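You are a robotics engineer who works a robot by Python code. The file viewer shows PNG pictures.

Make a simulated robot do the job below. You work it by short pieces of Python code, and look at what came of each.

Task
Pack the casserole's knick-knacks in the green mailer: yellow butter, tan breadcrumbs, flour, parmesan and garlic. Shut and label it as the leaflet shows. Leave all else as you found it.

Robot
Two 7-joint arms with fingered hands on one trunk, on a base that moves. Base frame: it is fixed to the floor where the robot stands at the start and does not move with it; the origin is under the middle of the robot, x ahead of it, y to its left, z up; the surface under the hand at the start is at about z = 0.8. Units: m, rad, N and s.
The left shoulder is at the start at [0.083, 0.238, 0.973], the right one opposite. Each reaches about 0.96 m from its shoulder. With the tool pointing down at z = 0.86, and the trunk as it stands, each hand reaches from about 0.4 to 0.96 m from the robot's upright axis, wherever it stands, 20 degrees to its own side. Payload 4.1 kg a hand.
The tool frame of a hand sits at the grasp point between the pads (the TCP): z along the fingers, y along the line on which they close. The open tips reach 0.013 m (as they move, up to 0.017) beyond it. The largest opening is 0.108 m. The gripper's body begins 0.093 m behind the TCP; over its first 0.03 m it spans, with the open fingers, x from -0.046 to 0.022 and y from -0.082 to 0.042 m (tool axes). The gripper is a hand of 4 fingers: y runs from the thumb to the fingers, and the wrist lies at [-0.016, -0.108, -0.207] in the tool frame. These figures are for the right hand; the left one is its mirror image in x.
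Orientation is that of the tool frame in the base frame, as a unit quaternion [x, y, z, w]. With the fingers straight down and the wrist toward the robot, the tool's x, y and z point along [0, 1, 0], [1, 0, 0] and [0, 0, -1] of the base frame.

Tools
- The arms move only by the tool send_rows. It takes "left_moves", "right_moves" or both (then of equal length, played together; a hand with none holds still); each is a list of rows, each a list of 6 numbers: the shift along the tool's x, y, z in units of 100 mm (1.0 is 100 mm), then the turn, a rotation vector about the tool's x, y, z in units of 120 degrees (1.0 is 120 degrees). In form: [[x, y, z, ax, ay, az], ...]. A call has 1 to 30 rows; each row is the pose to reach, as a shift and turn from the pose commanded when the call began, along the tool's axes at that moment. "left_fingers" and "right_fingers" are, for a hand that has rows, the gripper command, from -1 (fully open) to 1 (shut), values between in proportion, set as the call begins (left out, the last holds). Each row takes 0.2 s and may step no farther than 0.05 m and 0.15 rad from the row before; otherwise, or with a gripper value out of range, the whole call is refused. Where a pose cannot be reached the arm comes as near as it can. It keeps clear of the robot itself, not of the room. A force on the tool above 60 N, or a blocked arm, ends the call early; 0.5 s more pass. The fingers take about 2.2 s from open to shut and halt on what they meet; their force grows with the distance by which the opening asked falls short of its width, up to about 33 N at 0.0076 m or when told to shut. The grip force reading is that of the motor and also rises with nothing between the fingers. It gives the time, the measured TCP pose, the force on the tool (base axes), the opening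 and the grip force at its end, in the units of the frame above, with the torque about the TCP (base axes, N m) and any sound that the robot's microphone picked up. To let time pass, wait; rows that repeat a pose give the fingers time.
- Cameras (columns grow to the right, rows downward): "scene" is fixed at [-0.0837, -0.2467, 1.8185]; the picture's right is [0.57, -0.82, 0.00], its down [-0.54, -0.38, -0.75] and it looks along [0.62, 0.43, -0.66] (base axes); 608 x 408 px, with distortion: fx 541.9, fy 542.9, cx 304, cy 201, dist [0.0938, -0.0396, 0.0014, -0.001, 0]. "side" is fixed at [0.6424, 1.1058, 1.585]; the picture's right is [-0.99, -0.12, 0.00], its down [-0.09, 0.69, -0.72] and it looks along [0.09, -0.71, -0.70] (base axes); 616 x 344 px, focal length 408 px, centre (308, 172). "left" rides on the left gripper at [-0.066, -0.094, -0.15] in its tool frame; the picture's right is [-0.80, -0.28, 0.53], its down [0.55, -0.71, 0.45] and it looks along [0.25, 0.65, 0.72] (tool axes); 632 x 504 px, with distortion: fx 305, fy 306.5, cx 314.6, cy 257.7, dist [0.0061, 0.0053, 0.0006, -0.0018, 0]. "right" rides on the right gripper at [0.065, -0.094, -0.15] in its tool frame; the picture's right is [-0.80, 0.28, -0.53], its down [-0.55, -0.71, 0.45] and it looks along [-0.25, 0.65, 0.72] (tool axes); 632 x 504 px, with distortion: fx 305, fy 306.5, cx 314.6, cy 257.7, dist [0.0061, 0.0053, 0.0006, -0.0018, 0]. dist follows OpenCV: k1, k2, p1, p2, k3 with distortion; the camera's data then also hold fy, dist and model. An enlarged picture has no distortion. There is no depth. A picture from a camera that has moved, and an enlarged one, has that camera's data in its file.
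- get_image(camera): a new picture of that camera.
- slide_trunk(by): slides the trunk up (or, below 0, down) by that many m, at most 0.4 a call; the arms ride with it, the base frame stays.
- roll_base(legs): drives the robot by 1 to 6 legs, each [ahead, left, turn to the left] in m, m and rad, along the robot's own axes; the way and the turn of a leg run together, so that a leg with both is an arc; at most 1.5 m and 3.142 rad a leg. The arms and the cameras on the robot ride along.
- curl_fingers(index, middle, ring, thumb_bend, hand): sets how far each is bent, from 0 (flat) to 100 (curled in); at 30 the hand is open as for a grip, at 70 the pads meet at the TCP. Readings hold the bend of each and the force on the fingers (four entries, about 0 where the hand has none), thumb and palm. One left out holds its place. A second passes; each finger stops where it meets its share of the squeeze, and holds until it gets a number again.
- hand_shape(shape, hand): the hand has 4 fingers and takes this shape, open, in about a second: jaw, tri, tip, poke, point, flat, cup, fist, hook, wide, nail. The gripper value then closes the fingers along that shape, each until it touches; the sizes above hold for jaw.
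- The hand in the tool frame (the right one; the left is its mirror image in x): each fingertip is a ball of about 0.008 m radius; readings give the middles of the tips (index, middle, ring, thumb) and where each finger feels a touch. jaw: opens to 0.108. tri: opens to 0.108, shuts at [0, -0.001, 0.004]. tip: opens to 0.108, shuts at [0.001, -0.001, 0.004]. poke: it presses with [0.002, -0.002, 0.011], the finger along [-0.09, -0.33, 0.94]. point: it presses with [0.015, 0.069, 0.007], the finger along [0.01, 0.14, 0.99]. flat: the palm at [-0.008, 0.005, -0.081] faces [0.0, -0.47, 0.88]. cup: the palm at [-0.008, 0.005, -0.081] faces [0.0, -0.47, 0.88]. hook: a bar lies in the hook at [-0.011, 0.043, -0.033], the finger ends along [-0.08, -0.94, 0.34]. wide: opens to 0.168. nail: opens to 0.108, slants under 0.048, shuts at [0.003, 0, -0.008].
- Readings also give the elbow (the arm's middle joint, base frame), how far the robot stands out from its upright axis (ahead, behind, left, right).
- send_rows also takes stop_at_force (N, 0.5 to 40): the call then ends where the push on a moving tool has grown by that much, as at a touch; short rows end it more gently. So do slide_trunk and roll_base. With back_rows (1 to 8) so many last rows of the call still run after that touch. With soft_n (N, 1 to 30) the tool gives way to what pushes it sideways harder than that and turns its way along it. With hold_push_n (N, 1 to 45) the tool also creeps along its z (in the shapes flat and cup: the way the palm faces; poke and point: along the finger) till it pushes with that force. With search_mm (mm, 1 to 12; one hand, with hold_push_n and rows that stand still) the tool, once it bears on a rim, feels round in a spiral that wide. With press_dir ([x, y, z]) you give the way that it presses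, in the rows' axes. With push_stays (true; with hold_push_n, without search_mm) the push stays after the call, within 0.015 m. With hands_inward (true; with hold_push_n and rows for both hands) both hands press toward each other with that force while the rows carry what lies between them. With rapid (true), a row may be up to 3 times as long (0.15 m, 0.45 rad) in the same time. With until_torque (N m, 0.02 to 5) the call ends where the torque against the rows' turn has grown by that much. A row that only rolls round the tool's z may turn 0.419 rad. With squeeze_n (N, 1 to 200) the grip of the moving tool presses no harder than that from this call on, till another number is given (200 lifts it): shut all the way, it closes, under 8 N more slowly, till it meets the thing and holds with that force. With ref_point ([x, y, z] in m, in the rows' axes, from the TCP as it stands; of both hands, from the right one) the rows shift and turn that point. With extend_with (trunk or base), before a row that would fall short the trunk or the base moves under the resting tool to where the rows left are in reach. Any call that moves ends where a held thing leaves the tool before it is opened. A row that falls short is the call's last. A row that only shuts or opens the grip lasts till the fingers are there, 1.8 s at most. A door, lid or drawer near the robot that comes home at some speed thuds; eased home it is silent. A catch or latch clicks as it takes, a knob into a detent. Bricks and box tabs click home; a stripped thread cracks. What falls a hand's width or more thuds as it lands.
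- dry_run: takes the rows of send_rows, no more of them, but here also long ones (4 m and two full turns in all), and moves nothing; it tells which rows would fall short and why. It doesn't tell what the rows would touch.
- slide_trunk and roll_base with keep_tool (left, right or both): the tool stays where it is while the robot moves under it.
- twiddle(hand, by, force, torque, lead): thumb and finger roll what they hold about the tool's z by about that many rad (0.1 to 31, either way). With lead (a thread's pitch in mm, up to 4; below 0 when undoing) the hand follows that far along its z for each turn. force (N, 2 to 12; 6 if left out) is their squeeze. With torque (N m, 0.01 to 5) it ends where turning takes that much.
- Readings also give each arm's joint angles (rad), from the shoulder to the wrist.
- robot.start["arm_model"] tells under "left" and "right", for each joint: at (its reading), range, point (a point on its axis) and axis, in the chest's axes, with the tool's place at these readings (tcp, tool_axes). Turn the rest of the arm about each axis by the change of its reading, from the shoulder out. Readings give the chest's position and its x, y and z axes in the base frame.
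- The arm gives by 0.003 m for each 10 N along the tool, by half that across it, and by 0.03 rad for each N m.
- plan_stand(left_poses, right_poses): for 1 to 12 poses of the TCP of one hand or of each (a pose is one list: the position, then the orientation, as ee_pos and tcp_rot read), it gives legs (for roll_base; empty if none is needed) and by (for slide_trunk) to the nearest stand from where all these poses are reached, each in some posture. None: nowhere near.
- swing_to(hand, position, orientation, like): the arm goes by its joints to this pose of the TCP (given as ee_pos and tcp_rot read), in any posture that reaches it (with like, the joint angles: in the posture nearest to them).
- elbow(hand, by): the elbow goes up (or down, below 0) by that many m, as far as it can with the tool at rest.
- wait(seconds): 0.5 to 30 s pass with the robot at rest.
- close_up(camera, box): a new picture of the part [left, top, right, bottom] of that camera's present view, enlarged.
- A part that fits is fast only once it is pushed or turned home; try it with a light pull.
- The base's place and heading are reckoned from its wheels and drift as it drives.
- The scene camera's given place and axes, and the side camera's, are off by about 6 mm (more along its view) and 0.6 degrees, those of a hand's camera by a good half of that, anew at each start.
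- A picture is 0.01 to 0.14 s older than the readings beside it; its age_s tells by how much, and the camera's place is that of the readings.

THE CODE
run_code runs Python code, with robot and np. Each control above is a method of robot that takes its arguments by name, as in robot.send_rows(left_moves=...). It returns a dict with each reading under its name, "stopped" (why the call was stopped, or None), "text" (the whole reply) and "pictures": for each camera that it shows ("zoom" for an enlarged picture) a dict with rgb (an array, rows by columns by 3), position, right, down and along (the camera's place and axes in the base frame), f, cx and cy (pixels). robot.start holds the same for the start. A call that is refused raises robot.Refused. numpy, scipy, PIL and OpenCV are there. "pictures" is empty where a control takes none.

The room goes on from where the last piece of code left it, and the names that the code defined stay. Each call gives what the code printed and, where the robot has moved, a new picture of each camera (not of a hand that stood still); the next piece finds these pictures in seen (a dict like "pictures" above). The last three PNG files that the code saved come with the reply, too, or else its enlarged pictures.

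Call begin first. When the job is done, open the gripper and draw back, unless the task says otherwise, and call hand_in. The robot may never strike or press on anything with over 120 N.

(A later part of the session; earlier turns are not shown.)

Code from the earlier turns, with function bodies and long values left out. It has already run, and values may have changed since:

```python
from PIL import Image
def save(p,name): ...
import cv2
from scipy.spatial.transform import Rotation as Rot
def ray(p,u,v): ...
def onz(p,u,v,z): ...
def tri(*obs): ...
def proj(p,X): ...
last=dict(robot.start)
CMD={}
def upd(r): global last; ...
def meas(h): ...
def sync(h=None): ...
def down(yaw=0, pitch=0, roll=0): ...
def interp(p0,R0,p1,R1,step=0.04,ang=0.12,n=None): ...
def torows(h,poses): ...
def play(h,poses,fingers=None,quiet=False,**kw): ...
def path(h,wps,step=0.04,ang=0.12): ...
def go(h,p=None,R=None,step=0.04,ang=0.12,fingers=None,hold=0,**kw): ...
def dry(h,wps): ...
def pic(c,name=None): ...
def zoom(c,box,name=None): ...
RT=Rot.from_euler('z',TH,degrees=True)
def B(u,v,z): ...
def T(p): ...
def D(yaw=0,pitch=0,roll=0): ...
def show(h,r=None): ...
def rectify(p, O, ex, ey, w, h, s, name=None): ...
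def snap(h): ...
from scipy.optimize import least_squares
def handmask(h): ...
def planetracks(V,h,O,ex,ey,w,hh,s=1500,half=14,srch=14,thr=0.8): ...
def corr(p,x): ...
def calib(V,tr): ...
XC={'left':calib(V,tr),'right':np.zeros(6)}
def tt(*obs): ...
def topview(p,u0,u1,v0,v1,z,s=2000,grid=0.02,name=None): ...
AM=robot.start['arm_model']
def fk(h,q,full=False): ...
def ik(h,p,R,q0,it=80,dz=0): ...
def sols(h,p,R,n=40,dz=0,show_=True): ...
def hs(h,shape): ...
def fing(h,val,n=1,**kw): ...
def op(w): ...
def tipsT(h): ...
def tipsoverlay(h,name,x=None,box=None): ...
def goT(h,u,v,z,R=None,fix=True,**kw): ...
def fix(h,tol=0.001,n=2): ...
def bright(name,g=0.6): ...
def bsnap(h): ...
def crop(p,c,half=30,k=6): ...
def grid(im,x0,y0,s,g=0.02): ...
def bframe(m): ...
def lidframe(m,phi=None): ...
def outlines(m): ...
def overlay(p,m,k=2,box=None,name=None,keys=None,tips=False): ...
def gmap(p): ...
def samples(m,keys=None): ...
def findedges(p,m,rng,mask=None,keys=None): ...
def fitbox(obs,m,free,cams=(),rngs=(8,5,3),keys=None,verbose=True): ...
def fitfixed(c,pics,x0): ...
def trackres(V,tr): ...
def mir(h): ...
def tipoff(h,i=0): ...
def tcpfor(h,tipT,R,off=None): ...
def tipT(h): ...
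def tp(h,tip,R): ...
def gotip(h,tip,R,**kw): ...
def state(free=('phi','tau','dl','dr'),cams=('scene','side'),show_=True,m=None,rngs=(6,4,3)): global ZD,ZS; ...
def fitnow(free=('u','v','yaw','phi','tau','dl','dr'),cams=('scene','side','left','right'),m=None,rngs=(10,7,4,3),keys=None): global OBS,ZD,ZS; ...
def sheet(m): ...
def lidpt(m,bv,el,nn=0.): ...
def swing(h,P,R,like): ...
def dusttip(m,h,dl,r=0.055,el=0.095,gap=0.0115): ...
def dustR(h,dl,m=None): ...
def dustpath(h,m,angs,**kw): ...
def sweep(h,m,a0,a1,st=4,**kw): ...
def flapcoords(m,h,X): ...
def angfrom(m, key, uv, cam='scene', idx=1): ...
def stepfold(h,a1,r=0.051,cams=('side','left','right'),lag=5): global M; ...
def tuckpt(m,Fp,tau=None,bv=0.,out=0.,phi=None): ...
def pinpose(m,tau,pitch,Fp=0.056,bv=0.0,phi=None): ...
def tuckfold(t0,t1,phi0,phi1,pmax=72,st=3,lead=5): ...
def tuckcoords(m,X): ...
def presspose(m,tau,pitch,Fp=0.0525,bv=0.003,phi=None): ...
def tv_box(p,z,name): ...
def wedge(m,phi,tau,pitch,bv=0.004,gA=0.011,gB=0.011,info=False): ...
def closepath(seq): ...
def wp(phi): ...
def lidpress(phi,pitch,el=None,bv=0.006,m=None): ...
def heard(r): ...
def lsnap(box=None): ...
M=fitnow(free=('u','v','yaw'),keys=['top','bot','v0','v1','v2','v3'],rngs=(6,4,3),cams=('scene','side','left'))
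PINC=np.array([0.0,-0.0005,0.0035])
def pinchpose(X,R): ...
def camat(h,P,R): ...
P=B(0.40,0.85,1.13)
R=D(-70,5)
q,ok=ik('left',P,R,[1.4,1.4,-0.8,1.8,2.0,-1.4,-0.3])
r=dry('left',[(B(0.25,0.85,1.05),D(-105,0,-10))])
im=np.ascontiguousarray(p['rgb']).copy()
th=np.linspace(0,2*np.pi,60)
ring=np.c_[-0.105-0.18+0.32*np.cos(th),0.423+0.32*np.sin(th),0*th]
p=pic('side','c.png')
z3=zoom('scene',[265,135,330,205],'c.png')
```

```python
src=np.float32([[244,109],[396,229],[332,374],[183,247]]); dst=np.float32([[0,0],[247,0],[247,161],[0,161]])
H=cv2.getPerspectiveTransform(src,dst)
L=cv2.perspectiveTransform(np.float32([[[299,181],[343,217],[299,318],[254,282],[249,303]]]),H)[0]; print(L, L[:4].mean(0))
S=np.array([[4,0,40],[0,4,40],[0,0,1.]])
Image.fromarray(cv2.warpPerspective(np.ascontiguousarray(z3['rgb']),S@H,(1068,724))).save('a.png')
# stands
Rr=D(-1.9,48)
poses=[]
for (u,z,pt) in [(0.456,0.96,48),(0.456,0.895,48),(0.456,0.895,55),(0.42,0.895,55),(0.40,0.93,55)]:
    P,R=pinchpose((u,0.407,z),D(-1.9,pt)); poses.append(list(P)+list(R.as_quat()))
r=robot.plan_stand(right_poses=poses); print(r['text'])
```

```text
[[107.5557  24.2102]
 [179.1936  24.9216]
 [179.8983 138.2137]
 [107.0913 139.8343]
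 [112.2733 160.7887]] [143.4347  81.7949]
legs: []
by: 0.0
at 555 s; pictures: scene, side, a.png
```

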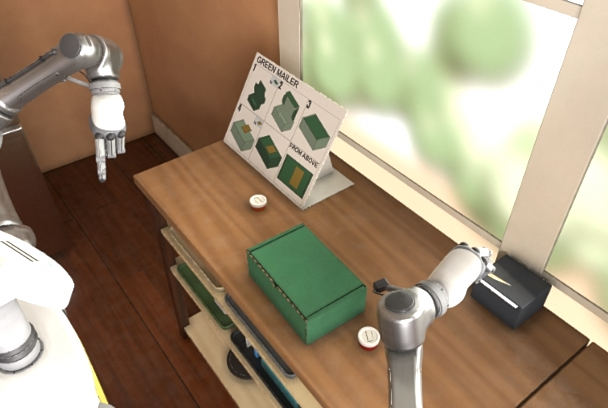

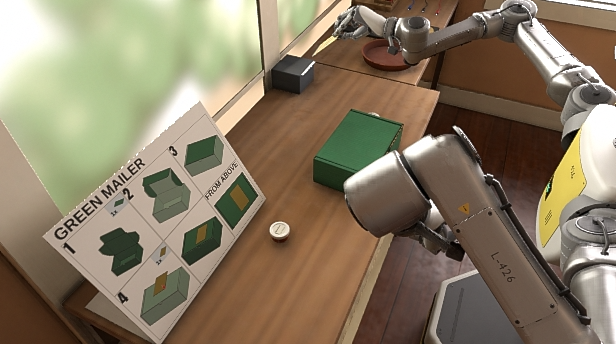

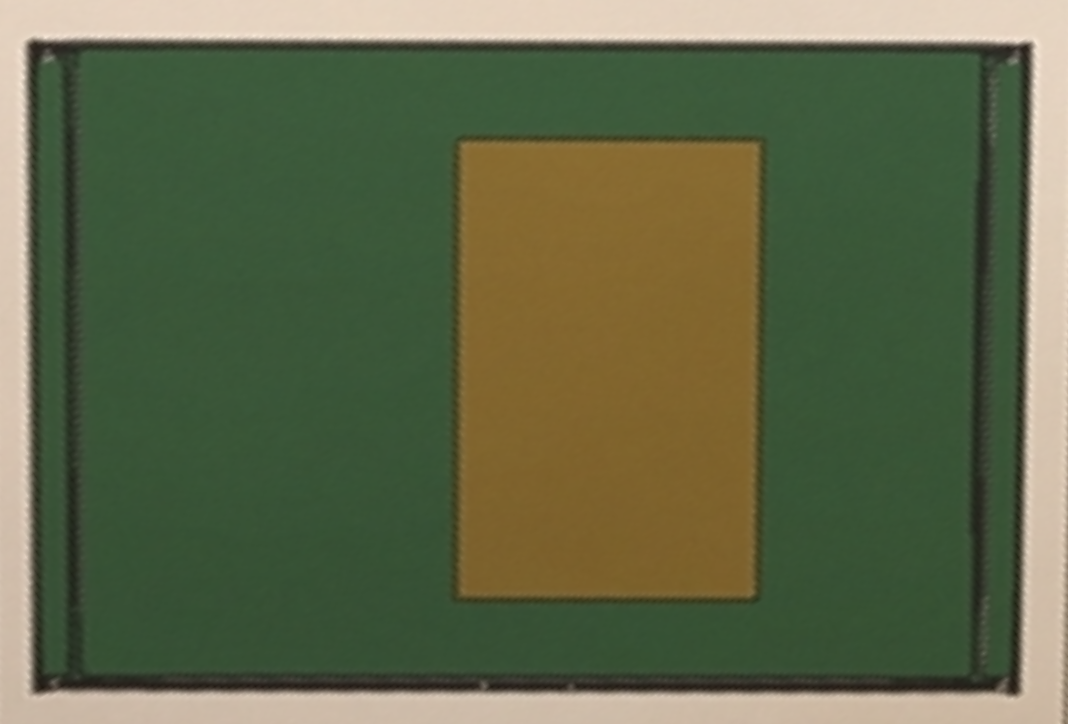

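```python
def track(h,q,poses,shift):
    lo,hi=np.array(AM[h]['range']).T; out=[]
    p0,R0=poses[0]
    for p,R in poses:
        for pp,RR in (interp(p0,R0,p,R,0.03,0.1) or [(p,R)]):
            q,ok=ik(h,pp+shift,RR,q)
        out.append((ok,round(float(np.minimum(q-lo,hi-q).min()),2),q.round(2),T(fk(h,q,True)[2][3]-shift).round(2))); p0,R0=p,R
    return out
for back,left in [(0.15,0),(0.2,0),(0.25,0),(0.3,0),(0.2,0.1),(0.25,0.1)]:
    sh=B(back,-left,0)
    p,R=meas('right')
    ps=[(p-sh,R)]+[pinchpose((u,0.407,z),D(-1.9,pt)) for (u,z,pt) in [(0.47,1.02,50),(0.456,0.895,50),(0.456,0.895,65),(0.40,0.90,65)]]
    print('back',back,'left',left)
    for o in track('right',np.array(last['right_joint angles']),ps,sh)[1:]: print('  R',o)
    p,R=meas('left')
    ps=[(p-sh,R),tp('left',(0.53,0.41,0.97),D(-80,0,0)),tp('left',(0.53,0.41,0.885),D(-80,0,0))]
    for o in track('left',np.array(last['left_joint angles']),ps,sh)[1:]: print('  L',o)
```

```text
back 0.15 left 0
  R (True, 0.45, array([ 1.67,  0.78, -1.48,  2.  ,  0.2 , -1.56,  1.79]), array([0.19, 0.06, 1.08]))
  R (True, 0.38, array([ 1.5 ,  0.71, -1.63,  2.01, -0.03, -1.63,  1.92]), array([0.2 , 0.07, 1.  ]))
  R (True, 0.29, array([ 1.46,  0.66, -1.74,  1.93, -0.34, -1.72,  2.01]), array([0.21, 0.08, 0.98]))
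  R (True, 0.13, array([ 1.45,  0.66, -1.74,  2.09, -0.37, -1.88,  1.95]), array([0.21, 0.08, 0.98]))
  L (True, 0.5, array([ 1.71,  0.49, -0.91,  0.7 ,  1.86, -1.51, -0.76]), array([0.21, 0.68, 1.08]))
  L (True, 0.63, array([ 1.56,  0.53, -0.94,  0.9 ,  1.83, -1.38, -0.72]), array([0.22, 0.72, 1.03]))
back 0.2 left 0
  R (True, 0.58, array([ 1.66,  0.75, -1.49,  1.83,  0.19, -1.42,  1.77]), array([0.15, 0.07, 1.07]))
  R (True, 0.52, array([ 1.49,  0.69, -1.61,  1.85, -0.03, -1.48,  1.91]), array([0.16, 0.07, 1.  ]))
  R (True, 0.44, array([ 1.44,  0.65, -1.7 ,  1.77, -0.35, -1.57,  2.02]), array([0.16, 0.08, 0.97]))
  R (True, 0.29, array([ 1.43,  0.66, -1.7 ,  1.95, -0.36, -1.72,  1.96]), array([0.16, 0.07, 0.97]))
  L (False, 0.44, array([ 1.71,  0.37, -0.66,  0.5 ,  1.59, -1.57, -0.87]), array([0.16, 0.64, 1.08]))
  L (False, 0.46, array([ 1.61,  0.34, -0.69,  0.5 ,  1.59, -1.49, -0.93]), array([0.17, 0.64, 1.03]))
back 0.25 left 0
  R (True, 0.72, array([ 1.66,  0.7 , -1.5 ,  1.65,  0.18, -1.28,  1.75]), array([0.1 , 0.09, 1.06]))
  R (True, 0.67, array([ 1.49,  0.65, -1.59,  1.67, -0.03, -1.34,  1.9 ]), array([0.11, 0.08, 0.99]))
  R (True, 0.59, array([ 1.43,  0.61, -1.66,  1.59, -0.35, -1.42,  2.04]), array([0.11, 0.09, 0.96]))
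  R (True, 0.44, array([ 1.42,  0.65, -1.66,  1.79, -0.36, -1.57,  1.98]), array([0.11, 0.08, 0.96]))
  L (False, 0.19, array([ 1.8 ,  0.29, -0.69,  0.22,  1.59, -1.52, -1.04]), array([0.11, 0.6 , 1.1 ]))
  L (False, 0.19, array([ 1.7 ,  0.26, -0.71,  0.22,  1.6 , -1.44, -1.09]), array([0.11, 0.6 , 1.06]))
back 0.3 left 0
  R (True, 0.87, array([ 1.66,  0.64, -1.51,  1.44,  0.18, -1.14,  1.73]), array([0.06, 0.11, 1.06]))
  R (True, 0.82, array([ 1.49,  0.6 , -1.58,  1.47, -0.03, -1.19,  1.89]), array([0.07, 0.1 , 0.99]))
  R (True, 0.74, array([ 1.42,  0.56, -1.63,  1.38, -0.36, -1.27,  2.07]), array([0.06, 0.11, 0.96]))
  R (True, 0.58, array([ 1.41,  0.62, -1.62,  1.61, -0.36, -1.42,  2.  ]), array([0.06, 0.09, 0.96]))
  L (False, 0.47, array([ 1.68,  0.38, -0.72,  0.51,  1.59, -1.46, -0.9 ]), array([0.07, 0.65, 1.06]))
  L (False, 0.47, array([ 1.59,  0.35, -0.74,  0.51,  1.59, -1.39, -0.95]), array([0.07, 0.64, 1.02]))
back 0.2 left 0.1
  R (True, 0.56, array([ 1.6 ,  0.99, -1.49,  1.95,  0.14, -1.29,  1.76]), array([0.11, 0.09, 1.07]))
  R (True, 0.55, array([ 1.41,  0.93, -1.58,  1.96, -0.11, -1.35,  1.91]), array([0.12, 0.08, 1.  ]))
  R (True, 0.57, array([ 1.33,  0.89, -1.63,  1.87, -0.46, -1.43,  2.03]), array([0.12, 0.09, 0.97]))
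  R (True, 0.43, array([ 1.31,  0.92, -1.64,  2.06, -0.48, -1.57,  1.97]), array([0.11, 0.08, 0.96]))
  L (False, 0.43, array([ 1.76,  0.24, -0.7 ,  0.46,  1.58, -1.47, -0.79]), array([0.16, 0.69, 1.08]))
  L (False, 0.43, array([ 1.66,  0.21, -0.74,  0.46,  1.58, -1.39, -0.84]), array([0.16, 0.69, 1.03]))
back 0.25 left 0.1
  R (True, 0.75, array([ 1.6 ,  0.93, -1.49,  1.76,  0.14, -1.17,  1.75]), array([0.07, 0.1 , 1.06]))
  R (True, 0.73, array([ 1.41,  0.88, -1.56,  1.78, -0.1 , -1.22,  1.9 ]), array([0.07, 0.1 , 0.99]))
  R (True, 0.71, array([ 1.33,  0.84, -1.59,  1.69, -0.46, -1.3 ,  2.05]), array([0.08, 0.1 , 0.96]))
  R (True, 0.57, array([ 1.31,  0.89, -1.59,  1.9 , -0.47, -1.44,  1.99]), array([0.07, 0.09, 0.96]))
  L (False, 0.5, array([ 1.72,  0.27, -0.73,  0.54,  1.58, -1.41, -0.77]), array([0.11, 0.7 , 1.06]))
  L (False, 0.5, array([ 1.62,  0.24, -0.77,  0.54,  1.58, -1.34, -0.82]), array([0.12, 0.7 , 1.02]))
at 555 s; pictures: none, as the robot has not moved
```

```python
r=upd(robot.roll_base(legs=[[-0.15,0,0]])); sync(); print(r['stopped'],last['robot x, y, heading'],T(np.r_[last['robot x, y, heading'][:2],0])); show('left'); show('right'); heard(r)
print(last['right_finger forces'],last['right_touch'])
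```

```text
None [-0.1112, 0.4782, -0.306] [-0.2521  0.4213  0.    ]
left t 557.0 T [0.1003 0.847  1.0491] cmd-meas [0. 0. 0.] dang 0.000 F(T) [-0.4  0.2 -0.1] open 0.1038 grip 0.1 stop None
right t 557.0 T [0.5495 0.1284 1.0198] cmd-meas [0. 0. 0.] dang 0.000 F(T) [-0.6 -0.1 -0.9] open 0.0 grip 7.5 stop None
[3.6, 2.4, 0.0, 0.0, 6.1, 0.0] [[0.009, -0.0024, 0.0041], [-0.0098, -0.0013, 0.0045], None, [0.0005, -0.0017, 0.0044]]
at 557 s; pictures: scene, right, left, side
```

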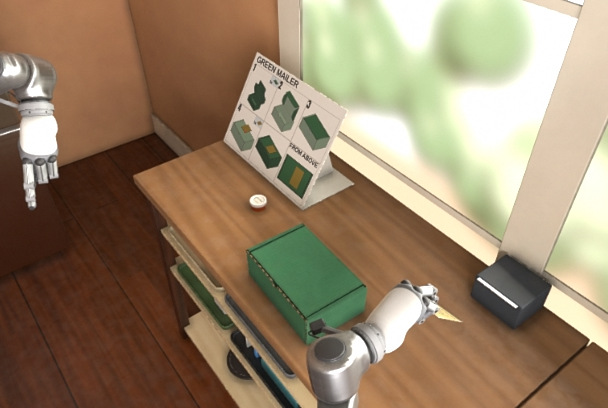

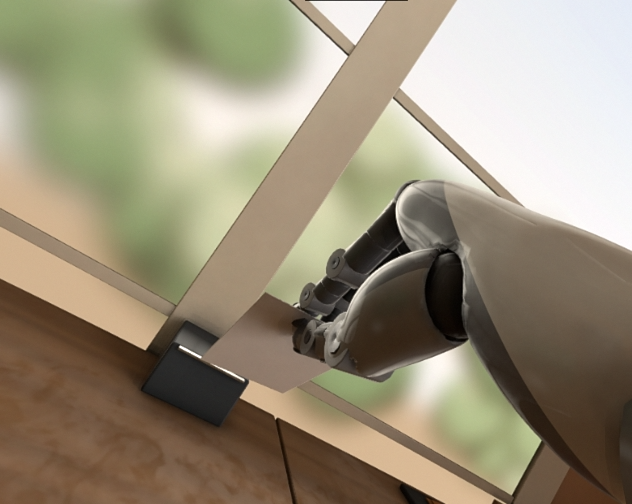

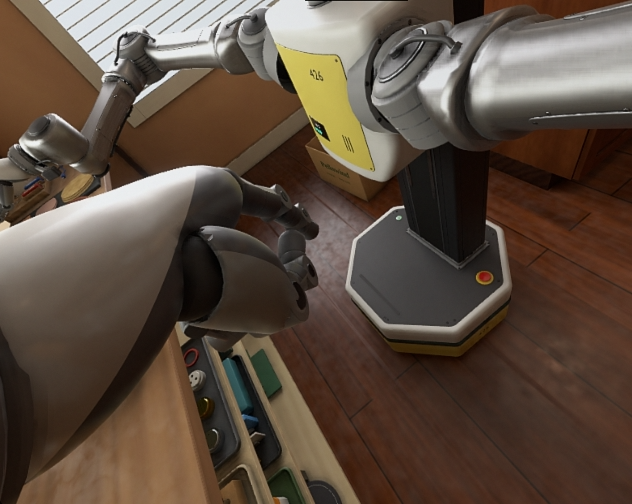

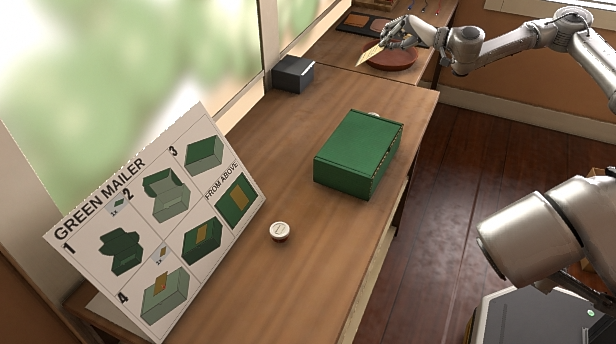

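```python
RL=D(-65,0,0)
P,R=tp('left',(0.54,0.55,1.0),RL)
dry('left',[(P,R)])
r=go('left',P,R); print(last['left_joint angles'],T(last['left_elbow']),tipT('left'))
```

```text
every row is in reach
left fingertips at the last pose, as now bent (base frame): [[0.682, 0.361, 1.0], [0.698, 0.438, 1.061], [0.714, 0.442, 1.068], [0.682, 0.394, 1.029]]
left t 560.9 T [0.5241 0.6187 0.9982] cmd-meas [ 0.0001 -0.0012  0.0019] dang 0.005 F(T) [-0.3  0.1  0.2] open 0.1038 grip 0.0 stop None
[1.597, 0.819, -0.864, 1.054, 1.813, -1.482, -0.494] [0.1779 0.8114 1.0751] [0.5395 0.5513 0.9978]
at 561 s; pictures: scene, left, side
```

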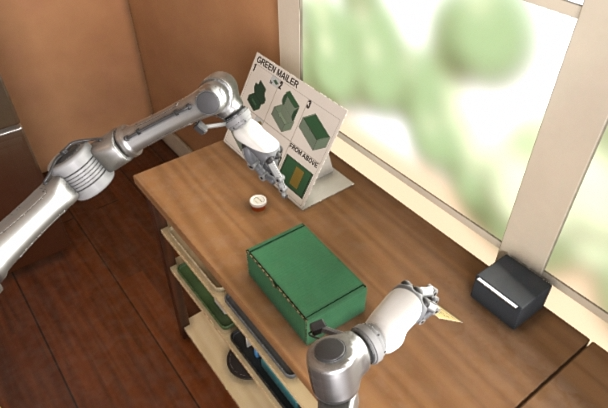

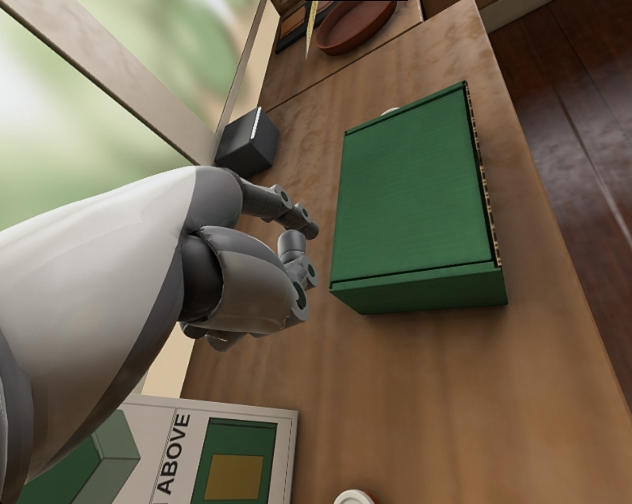

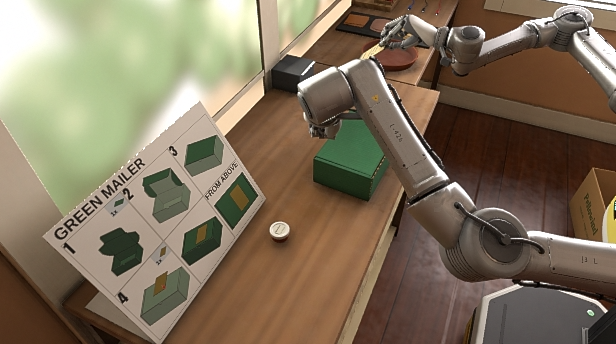

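```python
pL1=snap('left')
keys=['top','bot','v0','v1','v2','v3']
m1,_=fitbox([('left',pL1)],M,['u','v','yaw'],rngs=(10,7,4,3),keys=keys)
m2,_=fitbox([('left',pL1)],M,['u','v','yaw','z'],rngs=(10,7,4,3),keys=keys)
zL=zoom('left',[290,60,540,330])
topview(corr(zL,XC['left']),0.40,0.61,0.27,0.58,0.884,s=3500,name='a.png')
RR=D(-1.9,50)
P,R=pinchpose((0.47,0.407,1.0),RR)
dry('right',[(P,R)])
r=go('right',P,R,step=0.025); print(last['right_joint angles'],T(last['right_elbow']))
```

```text
n [47] rms 1.08 {'u': 0.584, 'v': 0.4226, 'yaw': -1.5155}
n [45] rms 0.94 {'u': 0.5843, 'v': 0.4216, 'yaw': -1.531, 'z': 0.8824}
every row is in reach
right fingertips at the last pose, as now bent (base frame): [[0.578, 0.252, 1.0], [0.572, 0.233, 1.002], [0.506, 0.238, 1.043], [0.567, 0.246, 0.992]]
right t 564.4 T [0.4684 0.4069 1.0002] cmd-meas [-0.0008  0.0002  0.0024] dang 0.005 F(T) [ 0.2 -0.4 -0.6] open 0.0 grip 7.0 stop None
[1.632, 0.768, -1.492, 2.018, 0.155, -1.583, 1.798] [0.1971 0.0609 1.0626]
at 564 s; pictures: scene, right, side, a.png
```

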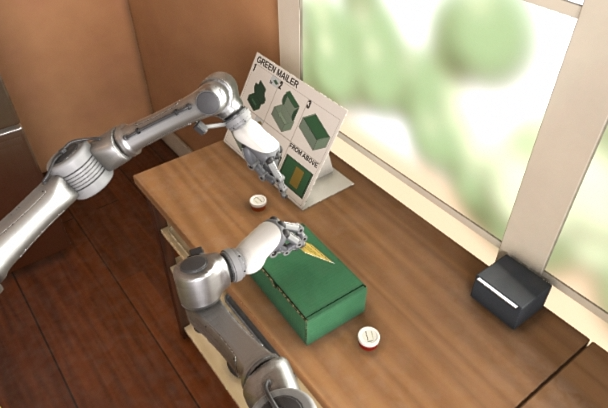

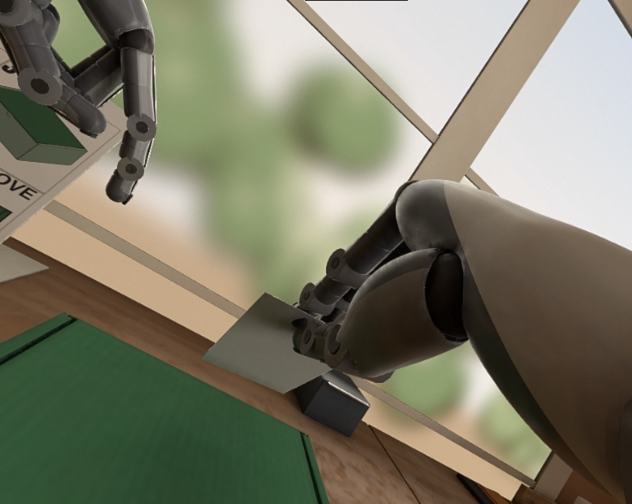

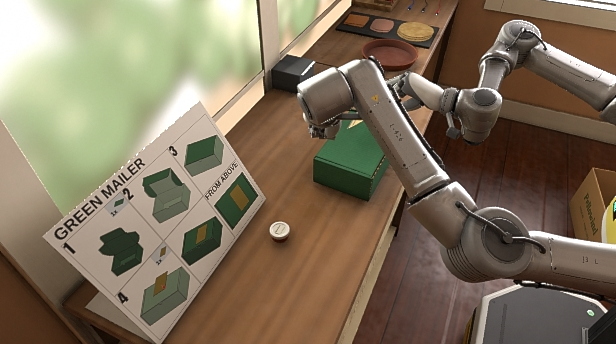

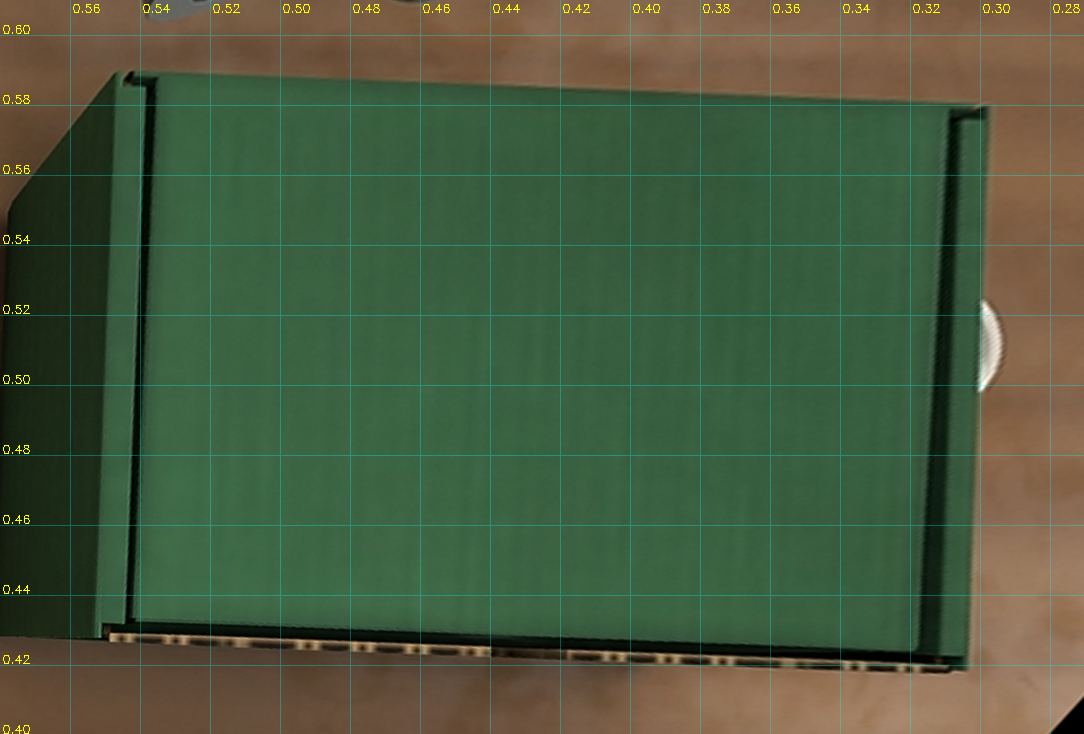

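```python
fix('right')
pL=snap('left'); pR=snap('right')
save(pL,'a.png')
zR=zoom('right',[180,270,380,420],'b.png')
zL=zoom('left',[330,0,600,215],'c.png')
```

```text
right t 565.3 T [0.4684 0.4074 1.0021] cmd-meas [-0.0007 -0.0003  0.0005] dang 0.006 F(T) [-0.8  0.5  0.5] open 0.0 grip 7.2 stop None
at 566 s; pictures: scene, side, a.png, b.png, c.png
```

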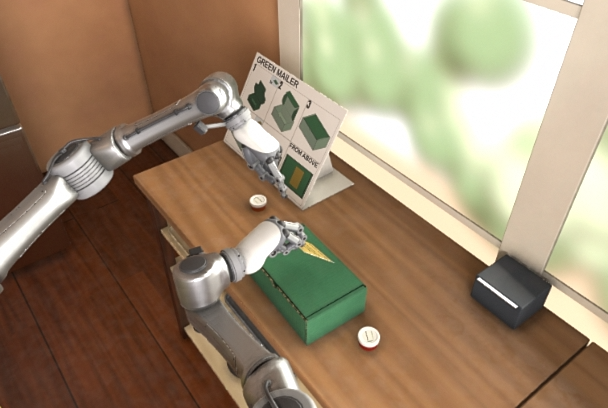

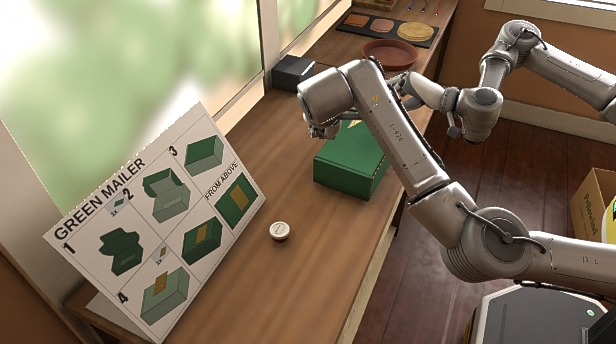

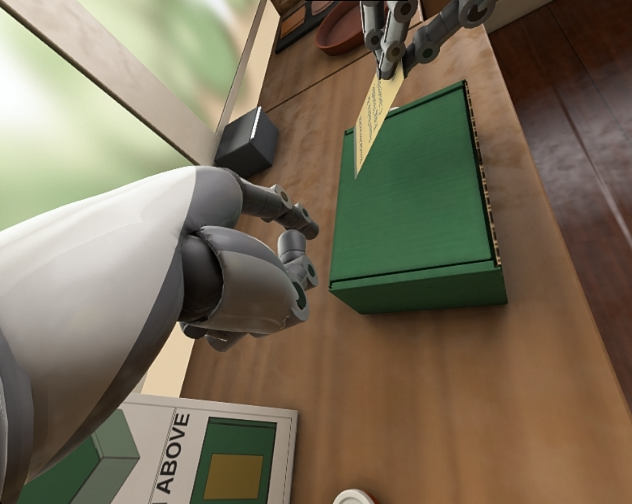

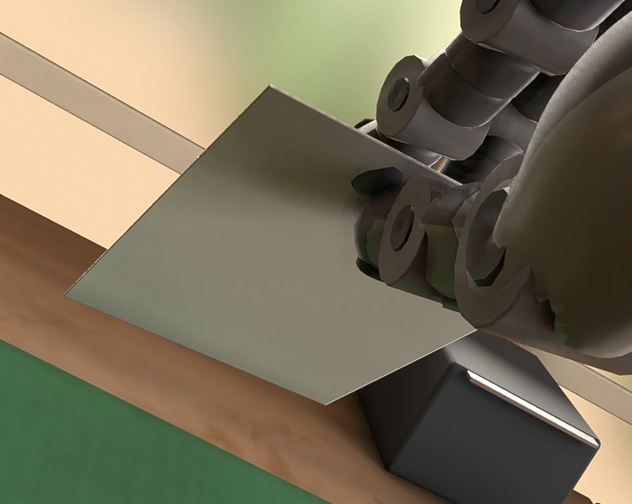

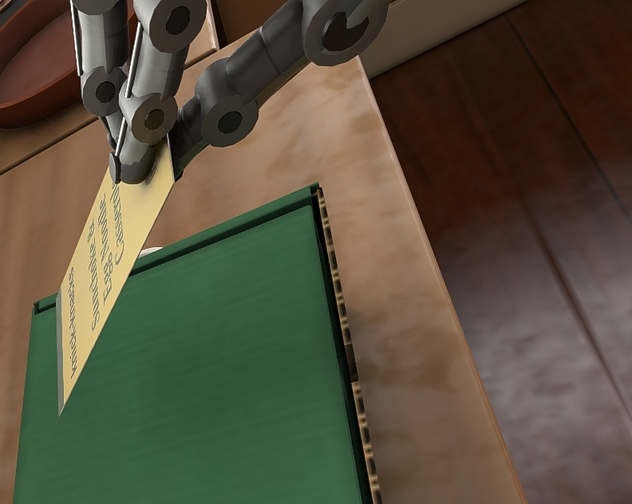

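```python
cR=corr(zR,XC['right']); cL=corr(zL,XC['left'])
NL,e1=tt((cR,271,85),(cL,175,178)); FL,e2=tt((cR,65,295),(cL,59,417)); FR,e3=tt((cR,327,404),(cL,56,292))
print(NL,e1,FL,e2,FR,e3)
print('len',np.linalg.norm(FL-NL),'wid',np.linalg.norm(FR-FL))
a=(FL-NL)/np.linalg.norm(FL-NL); b=(FL-FR)/np.linalg.norm(FR-FL)
print(a,b,a@b,'slope',np.degrees(np.arcsin(a[2])),'yaw',np.degrees(np.arctan2(a[1],a[0])),'roll',np.degrees(np.arcsin(b[2])),'edge yaw',np.degrees(np.arctan2(-b[0],b[1])))
print('tips',tipsT('right'))
P,R=meas('right'); pin=T(P+R.apply(PINC)); print('pinch',pin,'along',(pin-NL)@a,'across',(NL-pin)@b)
# box corners from both cams
pR0=corr(pR,XC['right']); pL0=corr(pL,XC['left'])
print(T(onz(pR0,67,313,0.884)),T(onz(pR0,308,432,0.884)))
print(tt((pR0,67,313),(pL0,330,283)),tt((pR0,308,432),(pL0,345,130)))
```

```text
[0.4581 0.4462 1.0072] [0.2 0.2] [0.5381 0.4422 0.9254] [0.9 0.9] [0.5373 0.3669 0.932 ] [0.4 0.4]
len 0.11444740594177956 wid 0.07563231937298699
[ 0.6989 -0.035  -0.7144] [ 0.0105  0.9961 -0.0877] 0.0351265431682434 slope -45.59259821719842 yaw -2.8709938068684817 roll -5.032579359781914 edge yaw -0.6066592122551877
tips [[0.4748 0.4168 1.0017]
 [0.4743 0.3981 1.0035]
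 [0.4098 0.3814 1.0436]
 [0.4647 0.4093 0.993 ]]
pinch [0.4708 0.4073 0.9995] along 0.015691450262120474 across 0.03795613599296133
[0.601  0.5485 0.884 ] [0.5936 0.2906 0.884 ]
(array([0.5794, 0.5436, 0.8945]), array([0.2, 0.2])) (array([0.5725, 0.3054, 0.8927]), array([2., 2.]))
at 566 s; pictures: none, as the robot has not moved
```

```python
LW,LL=0.076,0.115
def labcorn(x):
    Rl=Rot.from_euler('ZYX',[x[3],x[4],x[5]],degrees=True)
    return x[:3]+Rl.apply([[-LL/2,LW/2,0],[LL/2,LW/2,0],[LL/2,-LW/2,0],[-LL/2,-LW/2,0]])  # NL FL FR NR
def fitlab(obs,lines=(),x0=None):
    def res(x):
        C=RT.apply(labcorn(x)); o=[]
        for p,i,u,v in obs: o+=list((proj(p,C[i])[0]-[u,v])/p['f']*np.linalg.norm(C[i]-p['position'])*1000)
        for p,i,j,u,v in lines:
            A,Bb=proj(p,C[[i,j]]); d=(Bb-A)/np.linalg.norm(Bb-A); w=np.array([u,v])-A
            o.append((d[0]*w[1]-d[1]*w[0])/p['f']*np.linalg.norm(C[i]-p['position'])*1000)
        return np.array(o)
    s=least_squares(res,x0 if x0 is not None else np.array([0.5,0.407,0.965,-2,45,0.]),x_scale=[.001]*3+[1]*3)
    print('label',s.x.round(4),'res mm',s.fun.round(1)); print(labcorn(s.x).round(4)); return s.x
xl=fitlab([(cR,0,271,85),(cR,1,65,295),(cR,2,327,404),(cL,0,175,178),(cL,1,59,417),(cL,2,56,292)],[(cR,2,3,474,331),(cR,0,3,460,183),(cL,2,3,108,170)])
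xr=fitlab([(cR,0,271,85),(cR,1,65,295),(cR,2,327,404)],[(cR,2,3,474,331),(cR,0,3,460,183)],xl)
za=zoom('right',[10,280,130,376],'a.png'); zb=zoom('right',[250,400,370,496],'b.png')
```

```text
label [ 0.4978  0.4067  0.9692 -3.8513 45.284  -5.5392] res mm [-0.5 -0.8 -0.4  0.2  0.3  0.6  0.9  0.2 -0.6 -1.3 -0.2  1.2 -0.5  0.4  0.8]
[[0.4574 0.4474 1.0075]
 [0.5381 0.4419 0.9258]
 [0.5382 0.3661 0.931 ]
 [0.4575 0.3715 1.0127]]
label [ 0.5     0.4058  0.9686 -3.3579 45.2453 -5.4002] res mm [-0.  -0.   0.   0.  -0.  -0.1 -0.  -0. ]
[[0.4593 0.4461 1.0069]
 [0.5401 0.4413 0.9252]
 [0.5408 0.3655 0.9303]
 [0.4599 0.3703 1.0119]]
at 566 s; pictures: a.png, b.png
```

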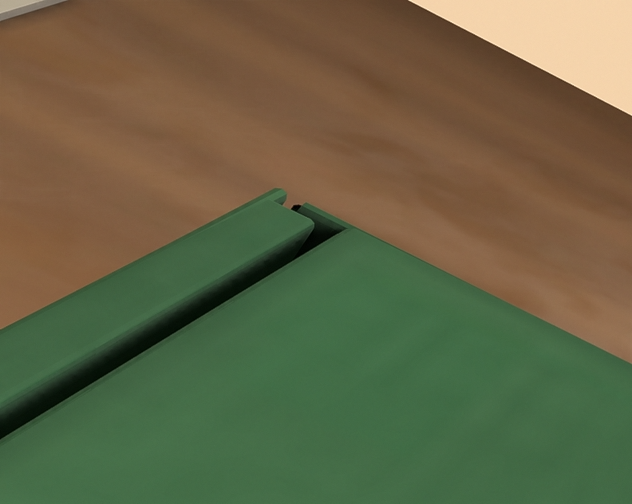

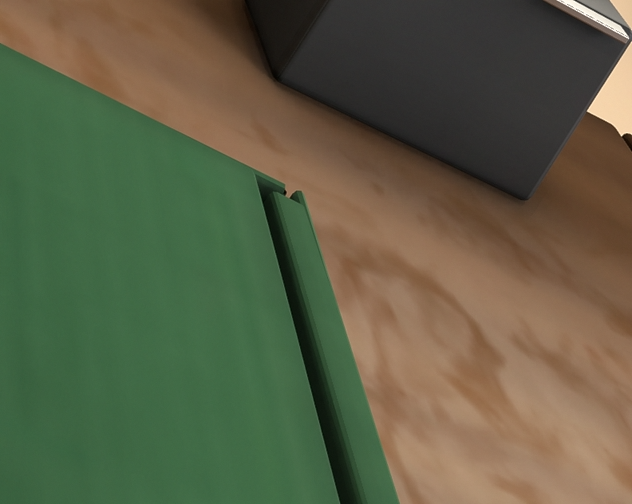

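```python
ca=corr(za,XC['right']); cb=corr(zb,XC['right'])
for z in (0.882,0.884,0.886,0.888):
    A=T(onz(ca,277,188,z)); Bq=T(onz(cb,302,191,z)); print(z,A,Bq,np.linalg.norm(A-Bq).round(4),((A+Bq)/2).round(4),np.degrees(np.arctan2(-(A-Bq)[0],(A-Bq)[1])).round(2))
pl=corr(pL,XC['left'])
def Bp(u,v,z): return B(u,v,z)
for z in (0.882,0.884,0.886,0.888):
    cs=[T(onz(pl,*proj(pl,B(u,v,0.884))[0],z)) for u,v in [(0.5894,0.5469),(0.5797,0.2974),(0.4186,0.3037),(0.4277,0.5529)]]
    print(z,np.round(cs,4)[:,:2].tolist(),np.linalg.norm(cs[0]-cs[1]).round(4),np.linalg.norm(cs[0]-cs[3]).round(4),np.mean(cs,0).round(4))
print(tt((ca,277,188),(pl,*proj(pl,B(0.5894,0.5469,0.884))[0])),tt((cb,302,191),(pl,*proj(pl,B(0.5797,0.2974,0.884))[0])))
```

```text
0.882 [0.5978 0.5489 0.882 ] [0.5894 0.2913 0.882 ] 0.2577 [0.5936 0.4201 0.882 ] -1.86
0.884 [0.5937 0.548  0.884 ] [0.5855 0.2939 0.884 ] 0.2542 [0.5896 0.421  0.884 ] -1.86
0.886 [0.5896 0.5471 0.886 ] [0.5815 0.2965 0.886 ] 0.2507 [0.5856 0.4218 0.886 ] -1.86
0.888 [0.5855 0.5462 0.888 ] [0.5775 0.2991 0.888 ] 0.2472 [0.5815 0.4227 0.888 ] -1.86
0.882 [[0.5906, 0.5459], [0.5809, 0.2945], [0.4185, 0.3009], [0.4277, 0.552]] 0.2516 0.163 [0.5044 0.4233 0.882 ]
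0.884 [[0.5894, 0.5469], [0.5797, 0.2974], [0.4186, 0.3037], [0.4277, 0.5529]] 0.2497 0.1618 [0.5039 0.4252 0.884 ]
0.886 [[0.5882, 0.5479], [0.5785, 0.3003], [0.4187, 0.3065], [0.4277, 0.5538]] 0.2478 0.1606 [0.5033 0.4271 0.886 ]
0.888 [[0.5869, 0.5489], [0.5774, 0.3032], [0.4187, 0.3094], [0.4277, 0.5548]] 0.2459 0.1593 [0.5027 0.429  0.888 ]
(array([0.5886, 0.5473, 0.886 ]), array([0.6, 0.6])) (array([0.579 , 0.2988, 0.8863]), array([1.1, 1.1]))
at 566 s; pictures: none, as the robot has not moved
```

```python
print('thumb distal',tt((cR,404,229),(cL,229,122)),'mid',tt((cR,487,235),(cL,345,32)))
print('index distal',tt((cR,399,94),(cL,154,119)))
def labR(x): return Rot.from_euler('ZYX',x[3:6],degrees=True)
xl=(xl+xr)/2
P,R=meas('right')
dR=RT*Rot.from_euler('ZYX',[-2.0,xl[4],0],degrees=True)*labR(xl).inv()*RT.inv()
RR2=dR*R
print('dR T',np.degrees(T(dR.as_rotvec())), 'tool axes T',T(RR2.as_matrix().T).round(3))
pin0=T(P+R.apply(PINC))
C=labcorn(xl); rel=T(dR.apply(RT.apply(C-pin0))); print(rel.round(4))
far=(rel[1]+rel[2])/2; print('far edge from pinch',far,np.linalg.norm(far))
```

```text
thumb distal (array([0.4409, 0.4193, 1.0007]), array([0.3, 0.3])) mid (array([0.406 , 0.425 , 1.0121]), array([0.3, 0.3]))
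index distal (array([0.4606, 0.4257, 1.0169]), array([0.3, 0.3]))
dR T [ 3.8447 -0.1882 -2.2815] tool axes T [[ 0.072  0.995  0.072]
 [ 0.635 -0.101  0.765]
 [ 0.769 -0.009 -0.639]]
[[-0.0109  0.0393  0.0103]
 [ 0.07    0.0364 -0.0713]
 [ 0.0674 -0.0395 -0.0713]
 [-0.0135 -0.0367  0.0103]]
far edge from pinch [ 0.0687 -0.0015 -0.0713] 0.09904997919124552
at 566 s; pictures: none, as the robot has not moved
```

```python
Rbox=Rot.from_euler('z',-2.0,degrees=True)
vax=RT.apply(Rbox.apply([0,1,0]))
dP=Rot.from_rotvec(-vax*np.radians(9))
RR3=dP*RR2
far3=T(dP.apply(RT.apply(far))); print(far3, T(RR3.as_matrix().T).round(3))
TGT=np.array([0.502,0.406,0.886]); FAR=TGT+Rbox.apply([LL/2,0,0]); print(FAR)
X=FAR+[0,0,0.008]-far3; print('pinch',X)
P,R=pinchpose(X,RR3)
dry('right',[(P+[0,0,0.04],R),(P,R),pinchpose((0.46,0.407,0.903),RR3),pinchpose((0.425,0.408,0.903),RR3)])
go('right',P+[0,0,0.035],R,step=0.02,ang=0.06)
go('right',P,R,step=0.01,hold=1); fix('right')
print(last['right_joint angles'])
pL=snap('left'); pR=snap('right')
zR=zoom('right',[180,270,380,420],'b.png')
zL=zoom('left',[320,70,520,300],'c.png')
```

```text
[ 0.079  -0.0019 -0.0597] [[ 0.06   0.995  0.077]
 [ 0.508 -0.097  0.856]
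 [ 0.859 -0.012 -0.511]]
[0.5595 0.404  0.886 ]
pinch [0.4805 0.4059 0.9537]
every row is in reach
right fingertips at the last pose, as now bent (base frame): [[0.535, 0.267, 0.907], [0.528, 0.248, 0.907], [0.456, 0.255, 0.935], [0.525, 0.262, 0.897]]
right t 567.6 T [0.4779 0.4074 0.9915] cmd-meas [-0.0002 -0.0015 -0.0006] dang 0.004 F(T) [-0.5  0.2  0. ] open 0.0 grip 7.2 stop None
right t 569.1 T [0.4774 0.4074 0.9556] cmd-meas [ 0.0003 -0.0015  0.0003] dang 0.006 F(T) [-0.8  0.6  0.1] open 0.0 grip 7.3 stop None
right t 570.9 T [0.4786 0.405  0.9552] cmd-meas [-0.0009  0.0009  0.0007] dang 0.003 F(T) [ 0.8  0.1 -0.5] open 0.0 grip 6.7 stop None
[1.517, 0.707, -1.588, 1.946, -0.147, -1.641, 1.962]
at 572 s; pictures: scene, right, side, b.png, c.png
```

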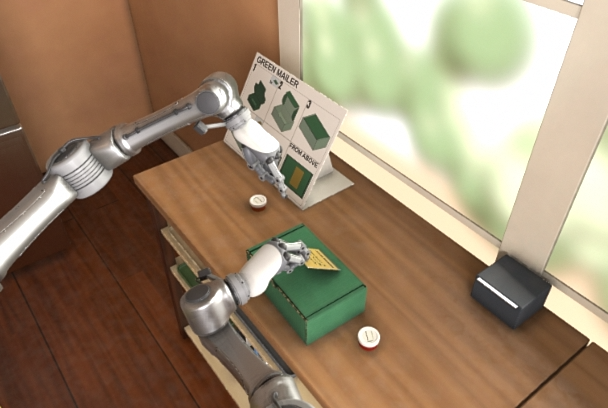

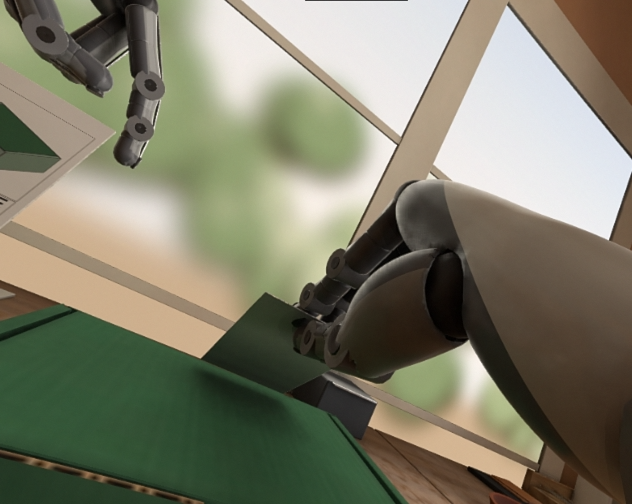

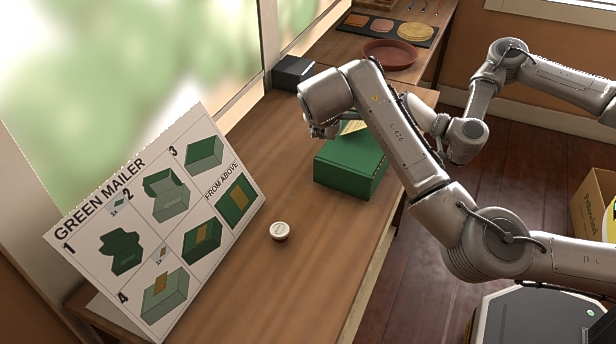

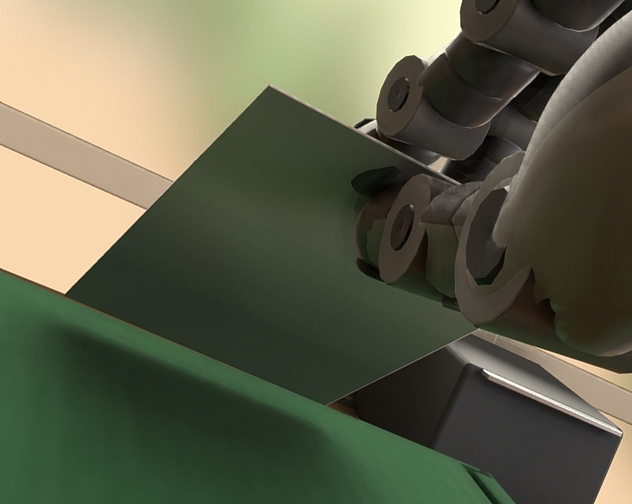

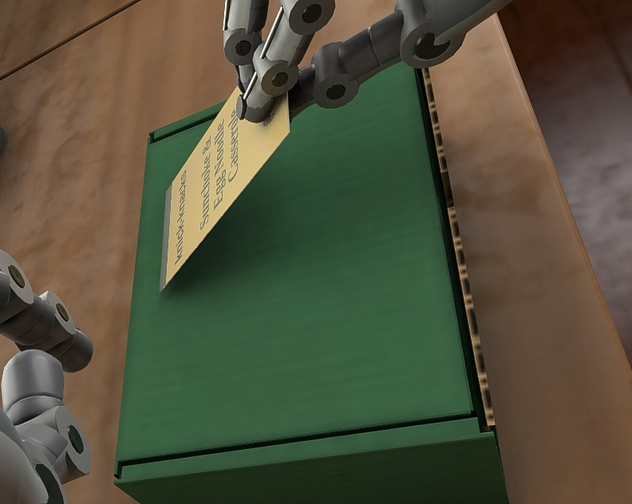

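```python
cR=corr(zR,XC['right']); cL=corr(zL,XC['left'])
for o in [((cR,269,86),(cL,290,130)),((cR,64,295),(cL,159,294)),((cR,326,405),(cL,166,191))]: print(tt(*o))
xl=fitlab([(cR,0,269,86),(cR,1,64,295),(cR,2,326,405),(cL,0,290,130),(cL,1,159,294),(cL,2,166,191)],[(cR,2,3,472,331),(cR,0,3,460,184),(cL,2,3,236,88)])
print('target',labcorn(np.r_[TGT,-2,0,0]).round(4))
print([T(onz(cL,u,v,0.886)).round(4) for u,v in[(113,482),(149,133),(496,431)]])
print(tipsT('right'))
```

```text
(array([0.4699, 0.4452, 0.9603]), array([0.8, 0.8]))
(array([0.5619, 0.4436, 0.892 ]), array([0.2, 0.2]))
(array([0.5596, 0.3676, 0.8917]), array([0.1, 0.1]))
label [ 0.5148  0.4065  0.926  -1.2568 36.5134  0.3957] res mm [ 0.6 -0.5 -0.1  0.1 -0.   0.   0.4  0.9 -0.1 -0.2 -0.2  0.2 -0.4  0.4  0.2]
[[0.4695 0.4455 0.9604]
 [0.5619 0.4435 0.892 ]
 [0.56   0.3675 0.8916]
 [0.4676 0.3696 0.96  ]]
target [[0.4459 0.446  0.886 ]
 [0.5608 0.442  0.886 ]
 [0.5581 0.366  0.886 ]
 [0.4432 0.37   0.886 ]]
[array([0.5867, 0.5468, 0.886 ]), array([0.5765, 0.3006, 0.886 ]), array([0.4248, 0.5519, 0.886 ])]
[[0.4854 0.4141 0.9565]
 [0.4841 0.3953 0.9569]
 [0.4135 0.3787 0.985 ]
 [0.4766 0.4075 0.9458]]
at 572 s; pictures: none, as the robot has not moved
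```

```python
P,R=meas('right'); pin=T(P+R.apply(PINC)); C=labcorn(xl); fe=(C[1]+C[2])/2
Lp=np.linalg.norm((fe-pin)[[0,2]]); s0=np.degrees(np.arcsin((pin[2]-fe[2])/Lp)); dv=pin[1]-fe[1]
print(pin,fe,Lp,s0,dv)
RR4=Rot.from_euler('z',-0.7,degrees=True)*CMD['right'][1]
FE=np.array([0.558,0.404,0.886])
def arc(s):
    d=Rbox.apply([-Lp*np.cos(np.radians(s)),0,Lp*np.sin(np.radians(s))]); return pinchpose(FE+d+[0,-0.0018,0],RR4)
P0,_=arc(s0); print(T(P0),T(CMD['right'][0]))
go('right',P0+[0,0,0.005],RR4,hold=1)
ps=[(P0+[0,0,dz],RR4) for dz in (0.003,0.001,0)]+[arc(s) for s in np.linspace(s0-1,24,9)]
r=play('right',ps+[ps[-1]],stop_at_force=4)
print(last['right_finger forces'],last['right_touch']); heard(r)
pL=snap('left'); pR=snap('right'); show('right')
zR=zoom('right',[180,270,380,420],'b.png')
zL=zoom('left',[320,70,520,300],'c.png')
```

```text
[0.4815 0.4049 0.953 ] [0.561  0.4055 0.8918] 0.10029981341942229 37.59840064124454 -0.0005778185940030212
[0.4758 0.405  0.9494] [0.4777 0.4059 0.9559]
right t 572.8 T [0.4767 0.4049 0.9539] cmd-meas [-0.0009  0.0001  0.0005] dang 0.008 F(T) [-0.7 -0.2 -0.4] open 0.0 grip 7.0 stop None
right t 575.9 T [0.4645 0.406  0.9301] cmd-meas [-0.0008 -0.0006 -0.0011] dang 0.010 F(T) [ 0.4 -0.7 -0.3] open 0.0 grip 7.2 stop None
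[3.9, 2.8, 0.0, 0.0, 6.4, 0.1] [[0.0097, -0.0026, 0.005], [-0.01, -0.0009, 0.0049], None, [0.0008, -0.0029, 0.0037]]
right t 576.9 T [0.4647 0.4061 0.9298] cmd-meas [-0.001  -0.0007 -0.0008] dang 0.008 F(T) [ 0.7 -0.3 -0.3] open 0.0 grip 6.4 stop None
at 577 s; pictures: scene, right, side, b.png, c.png
```

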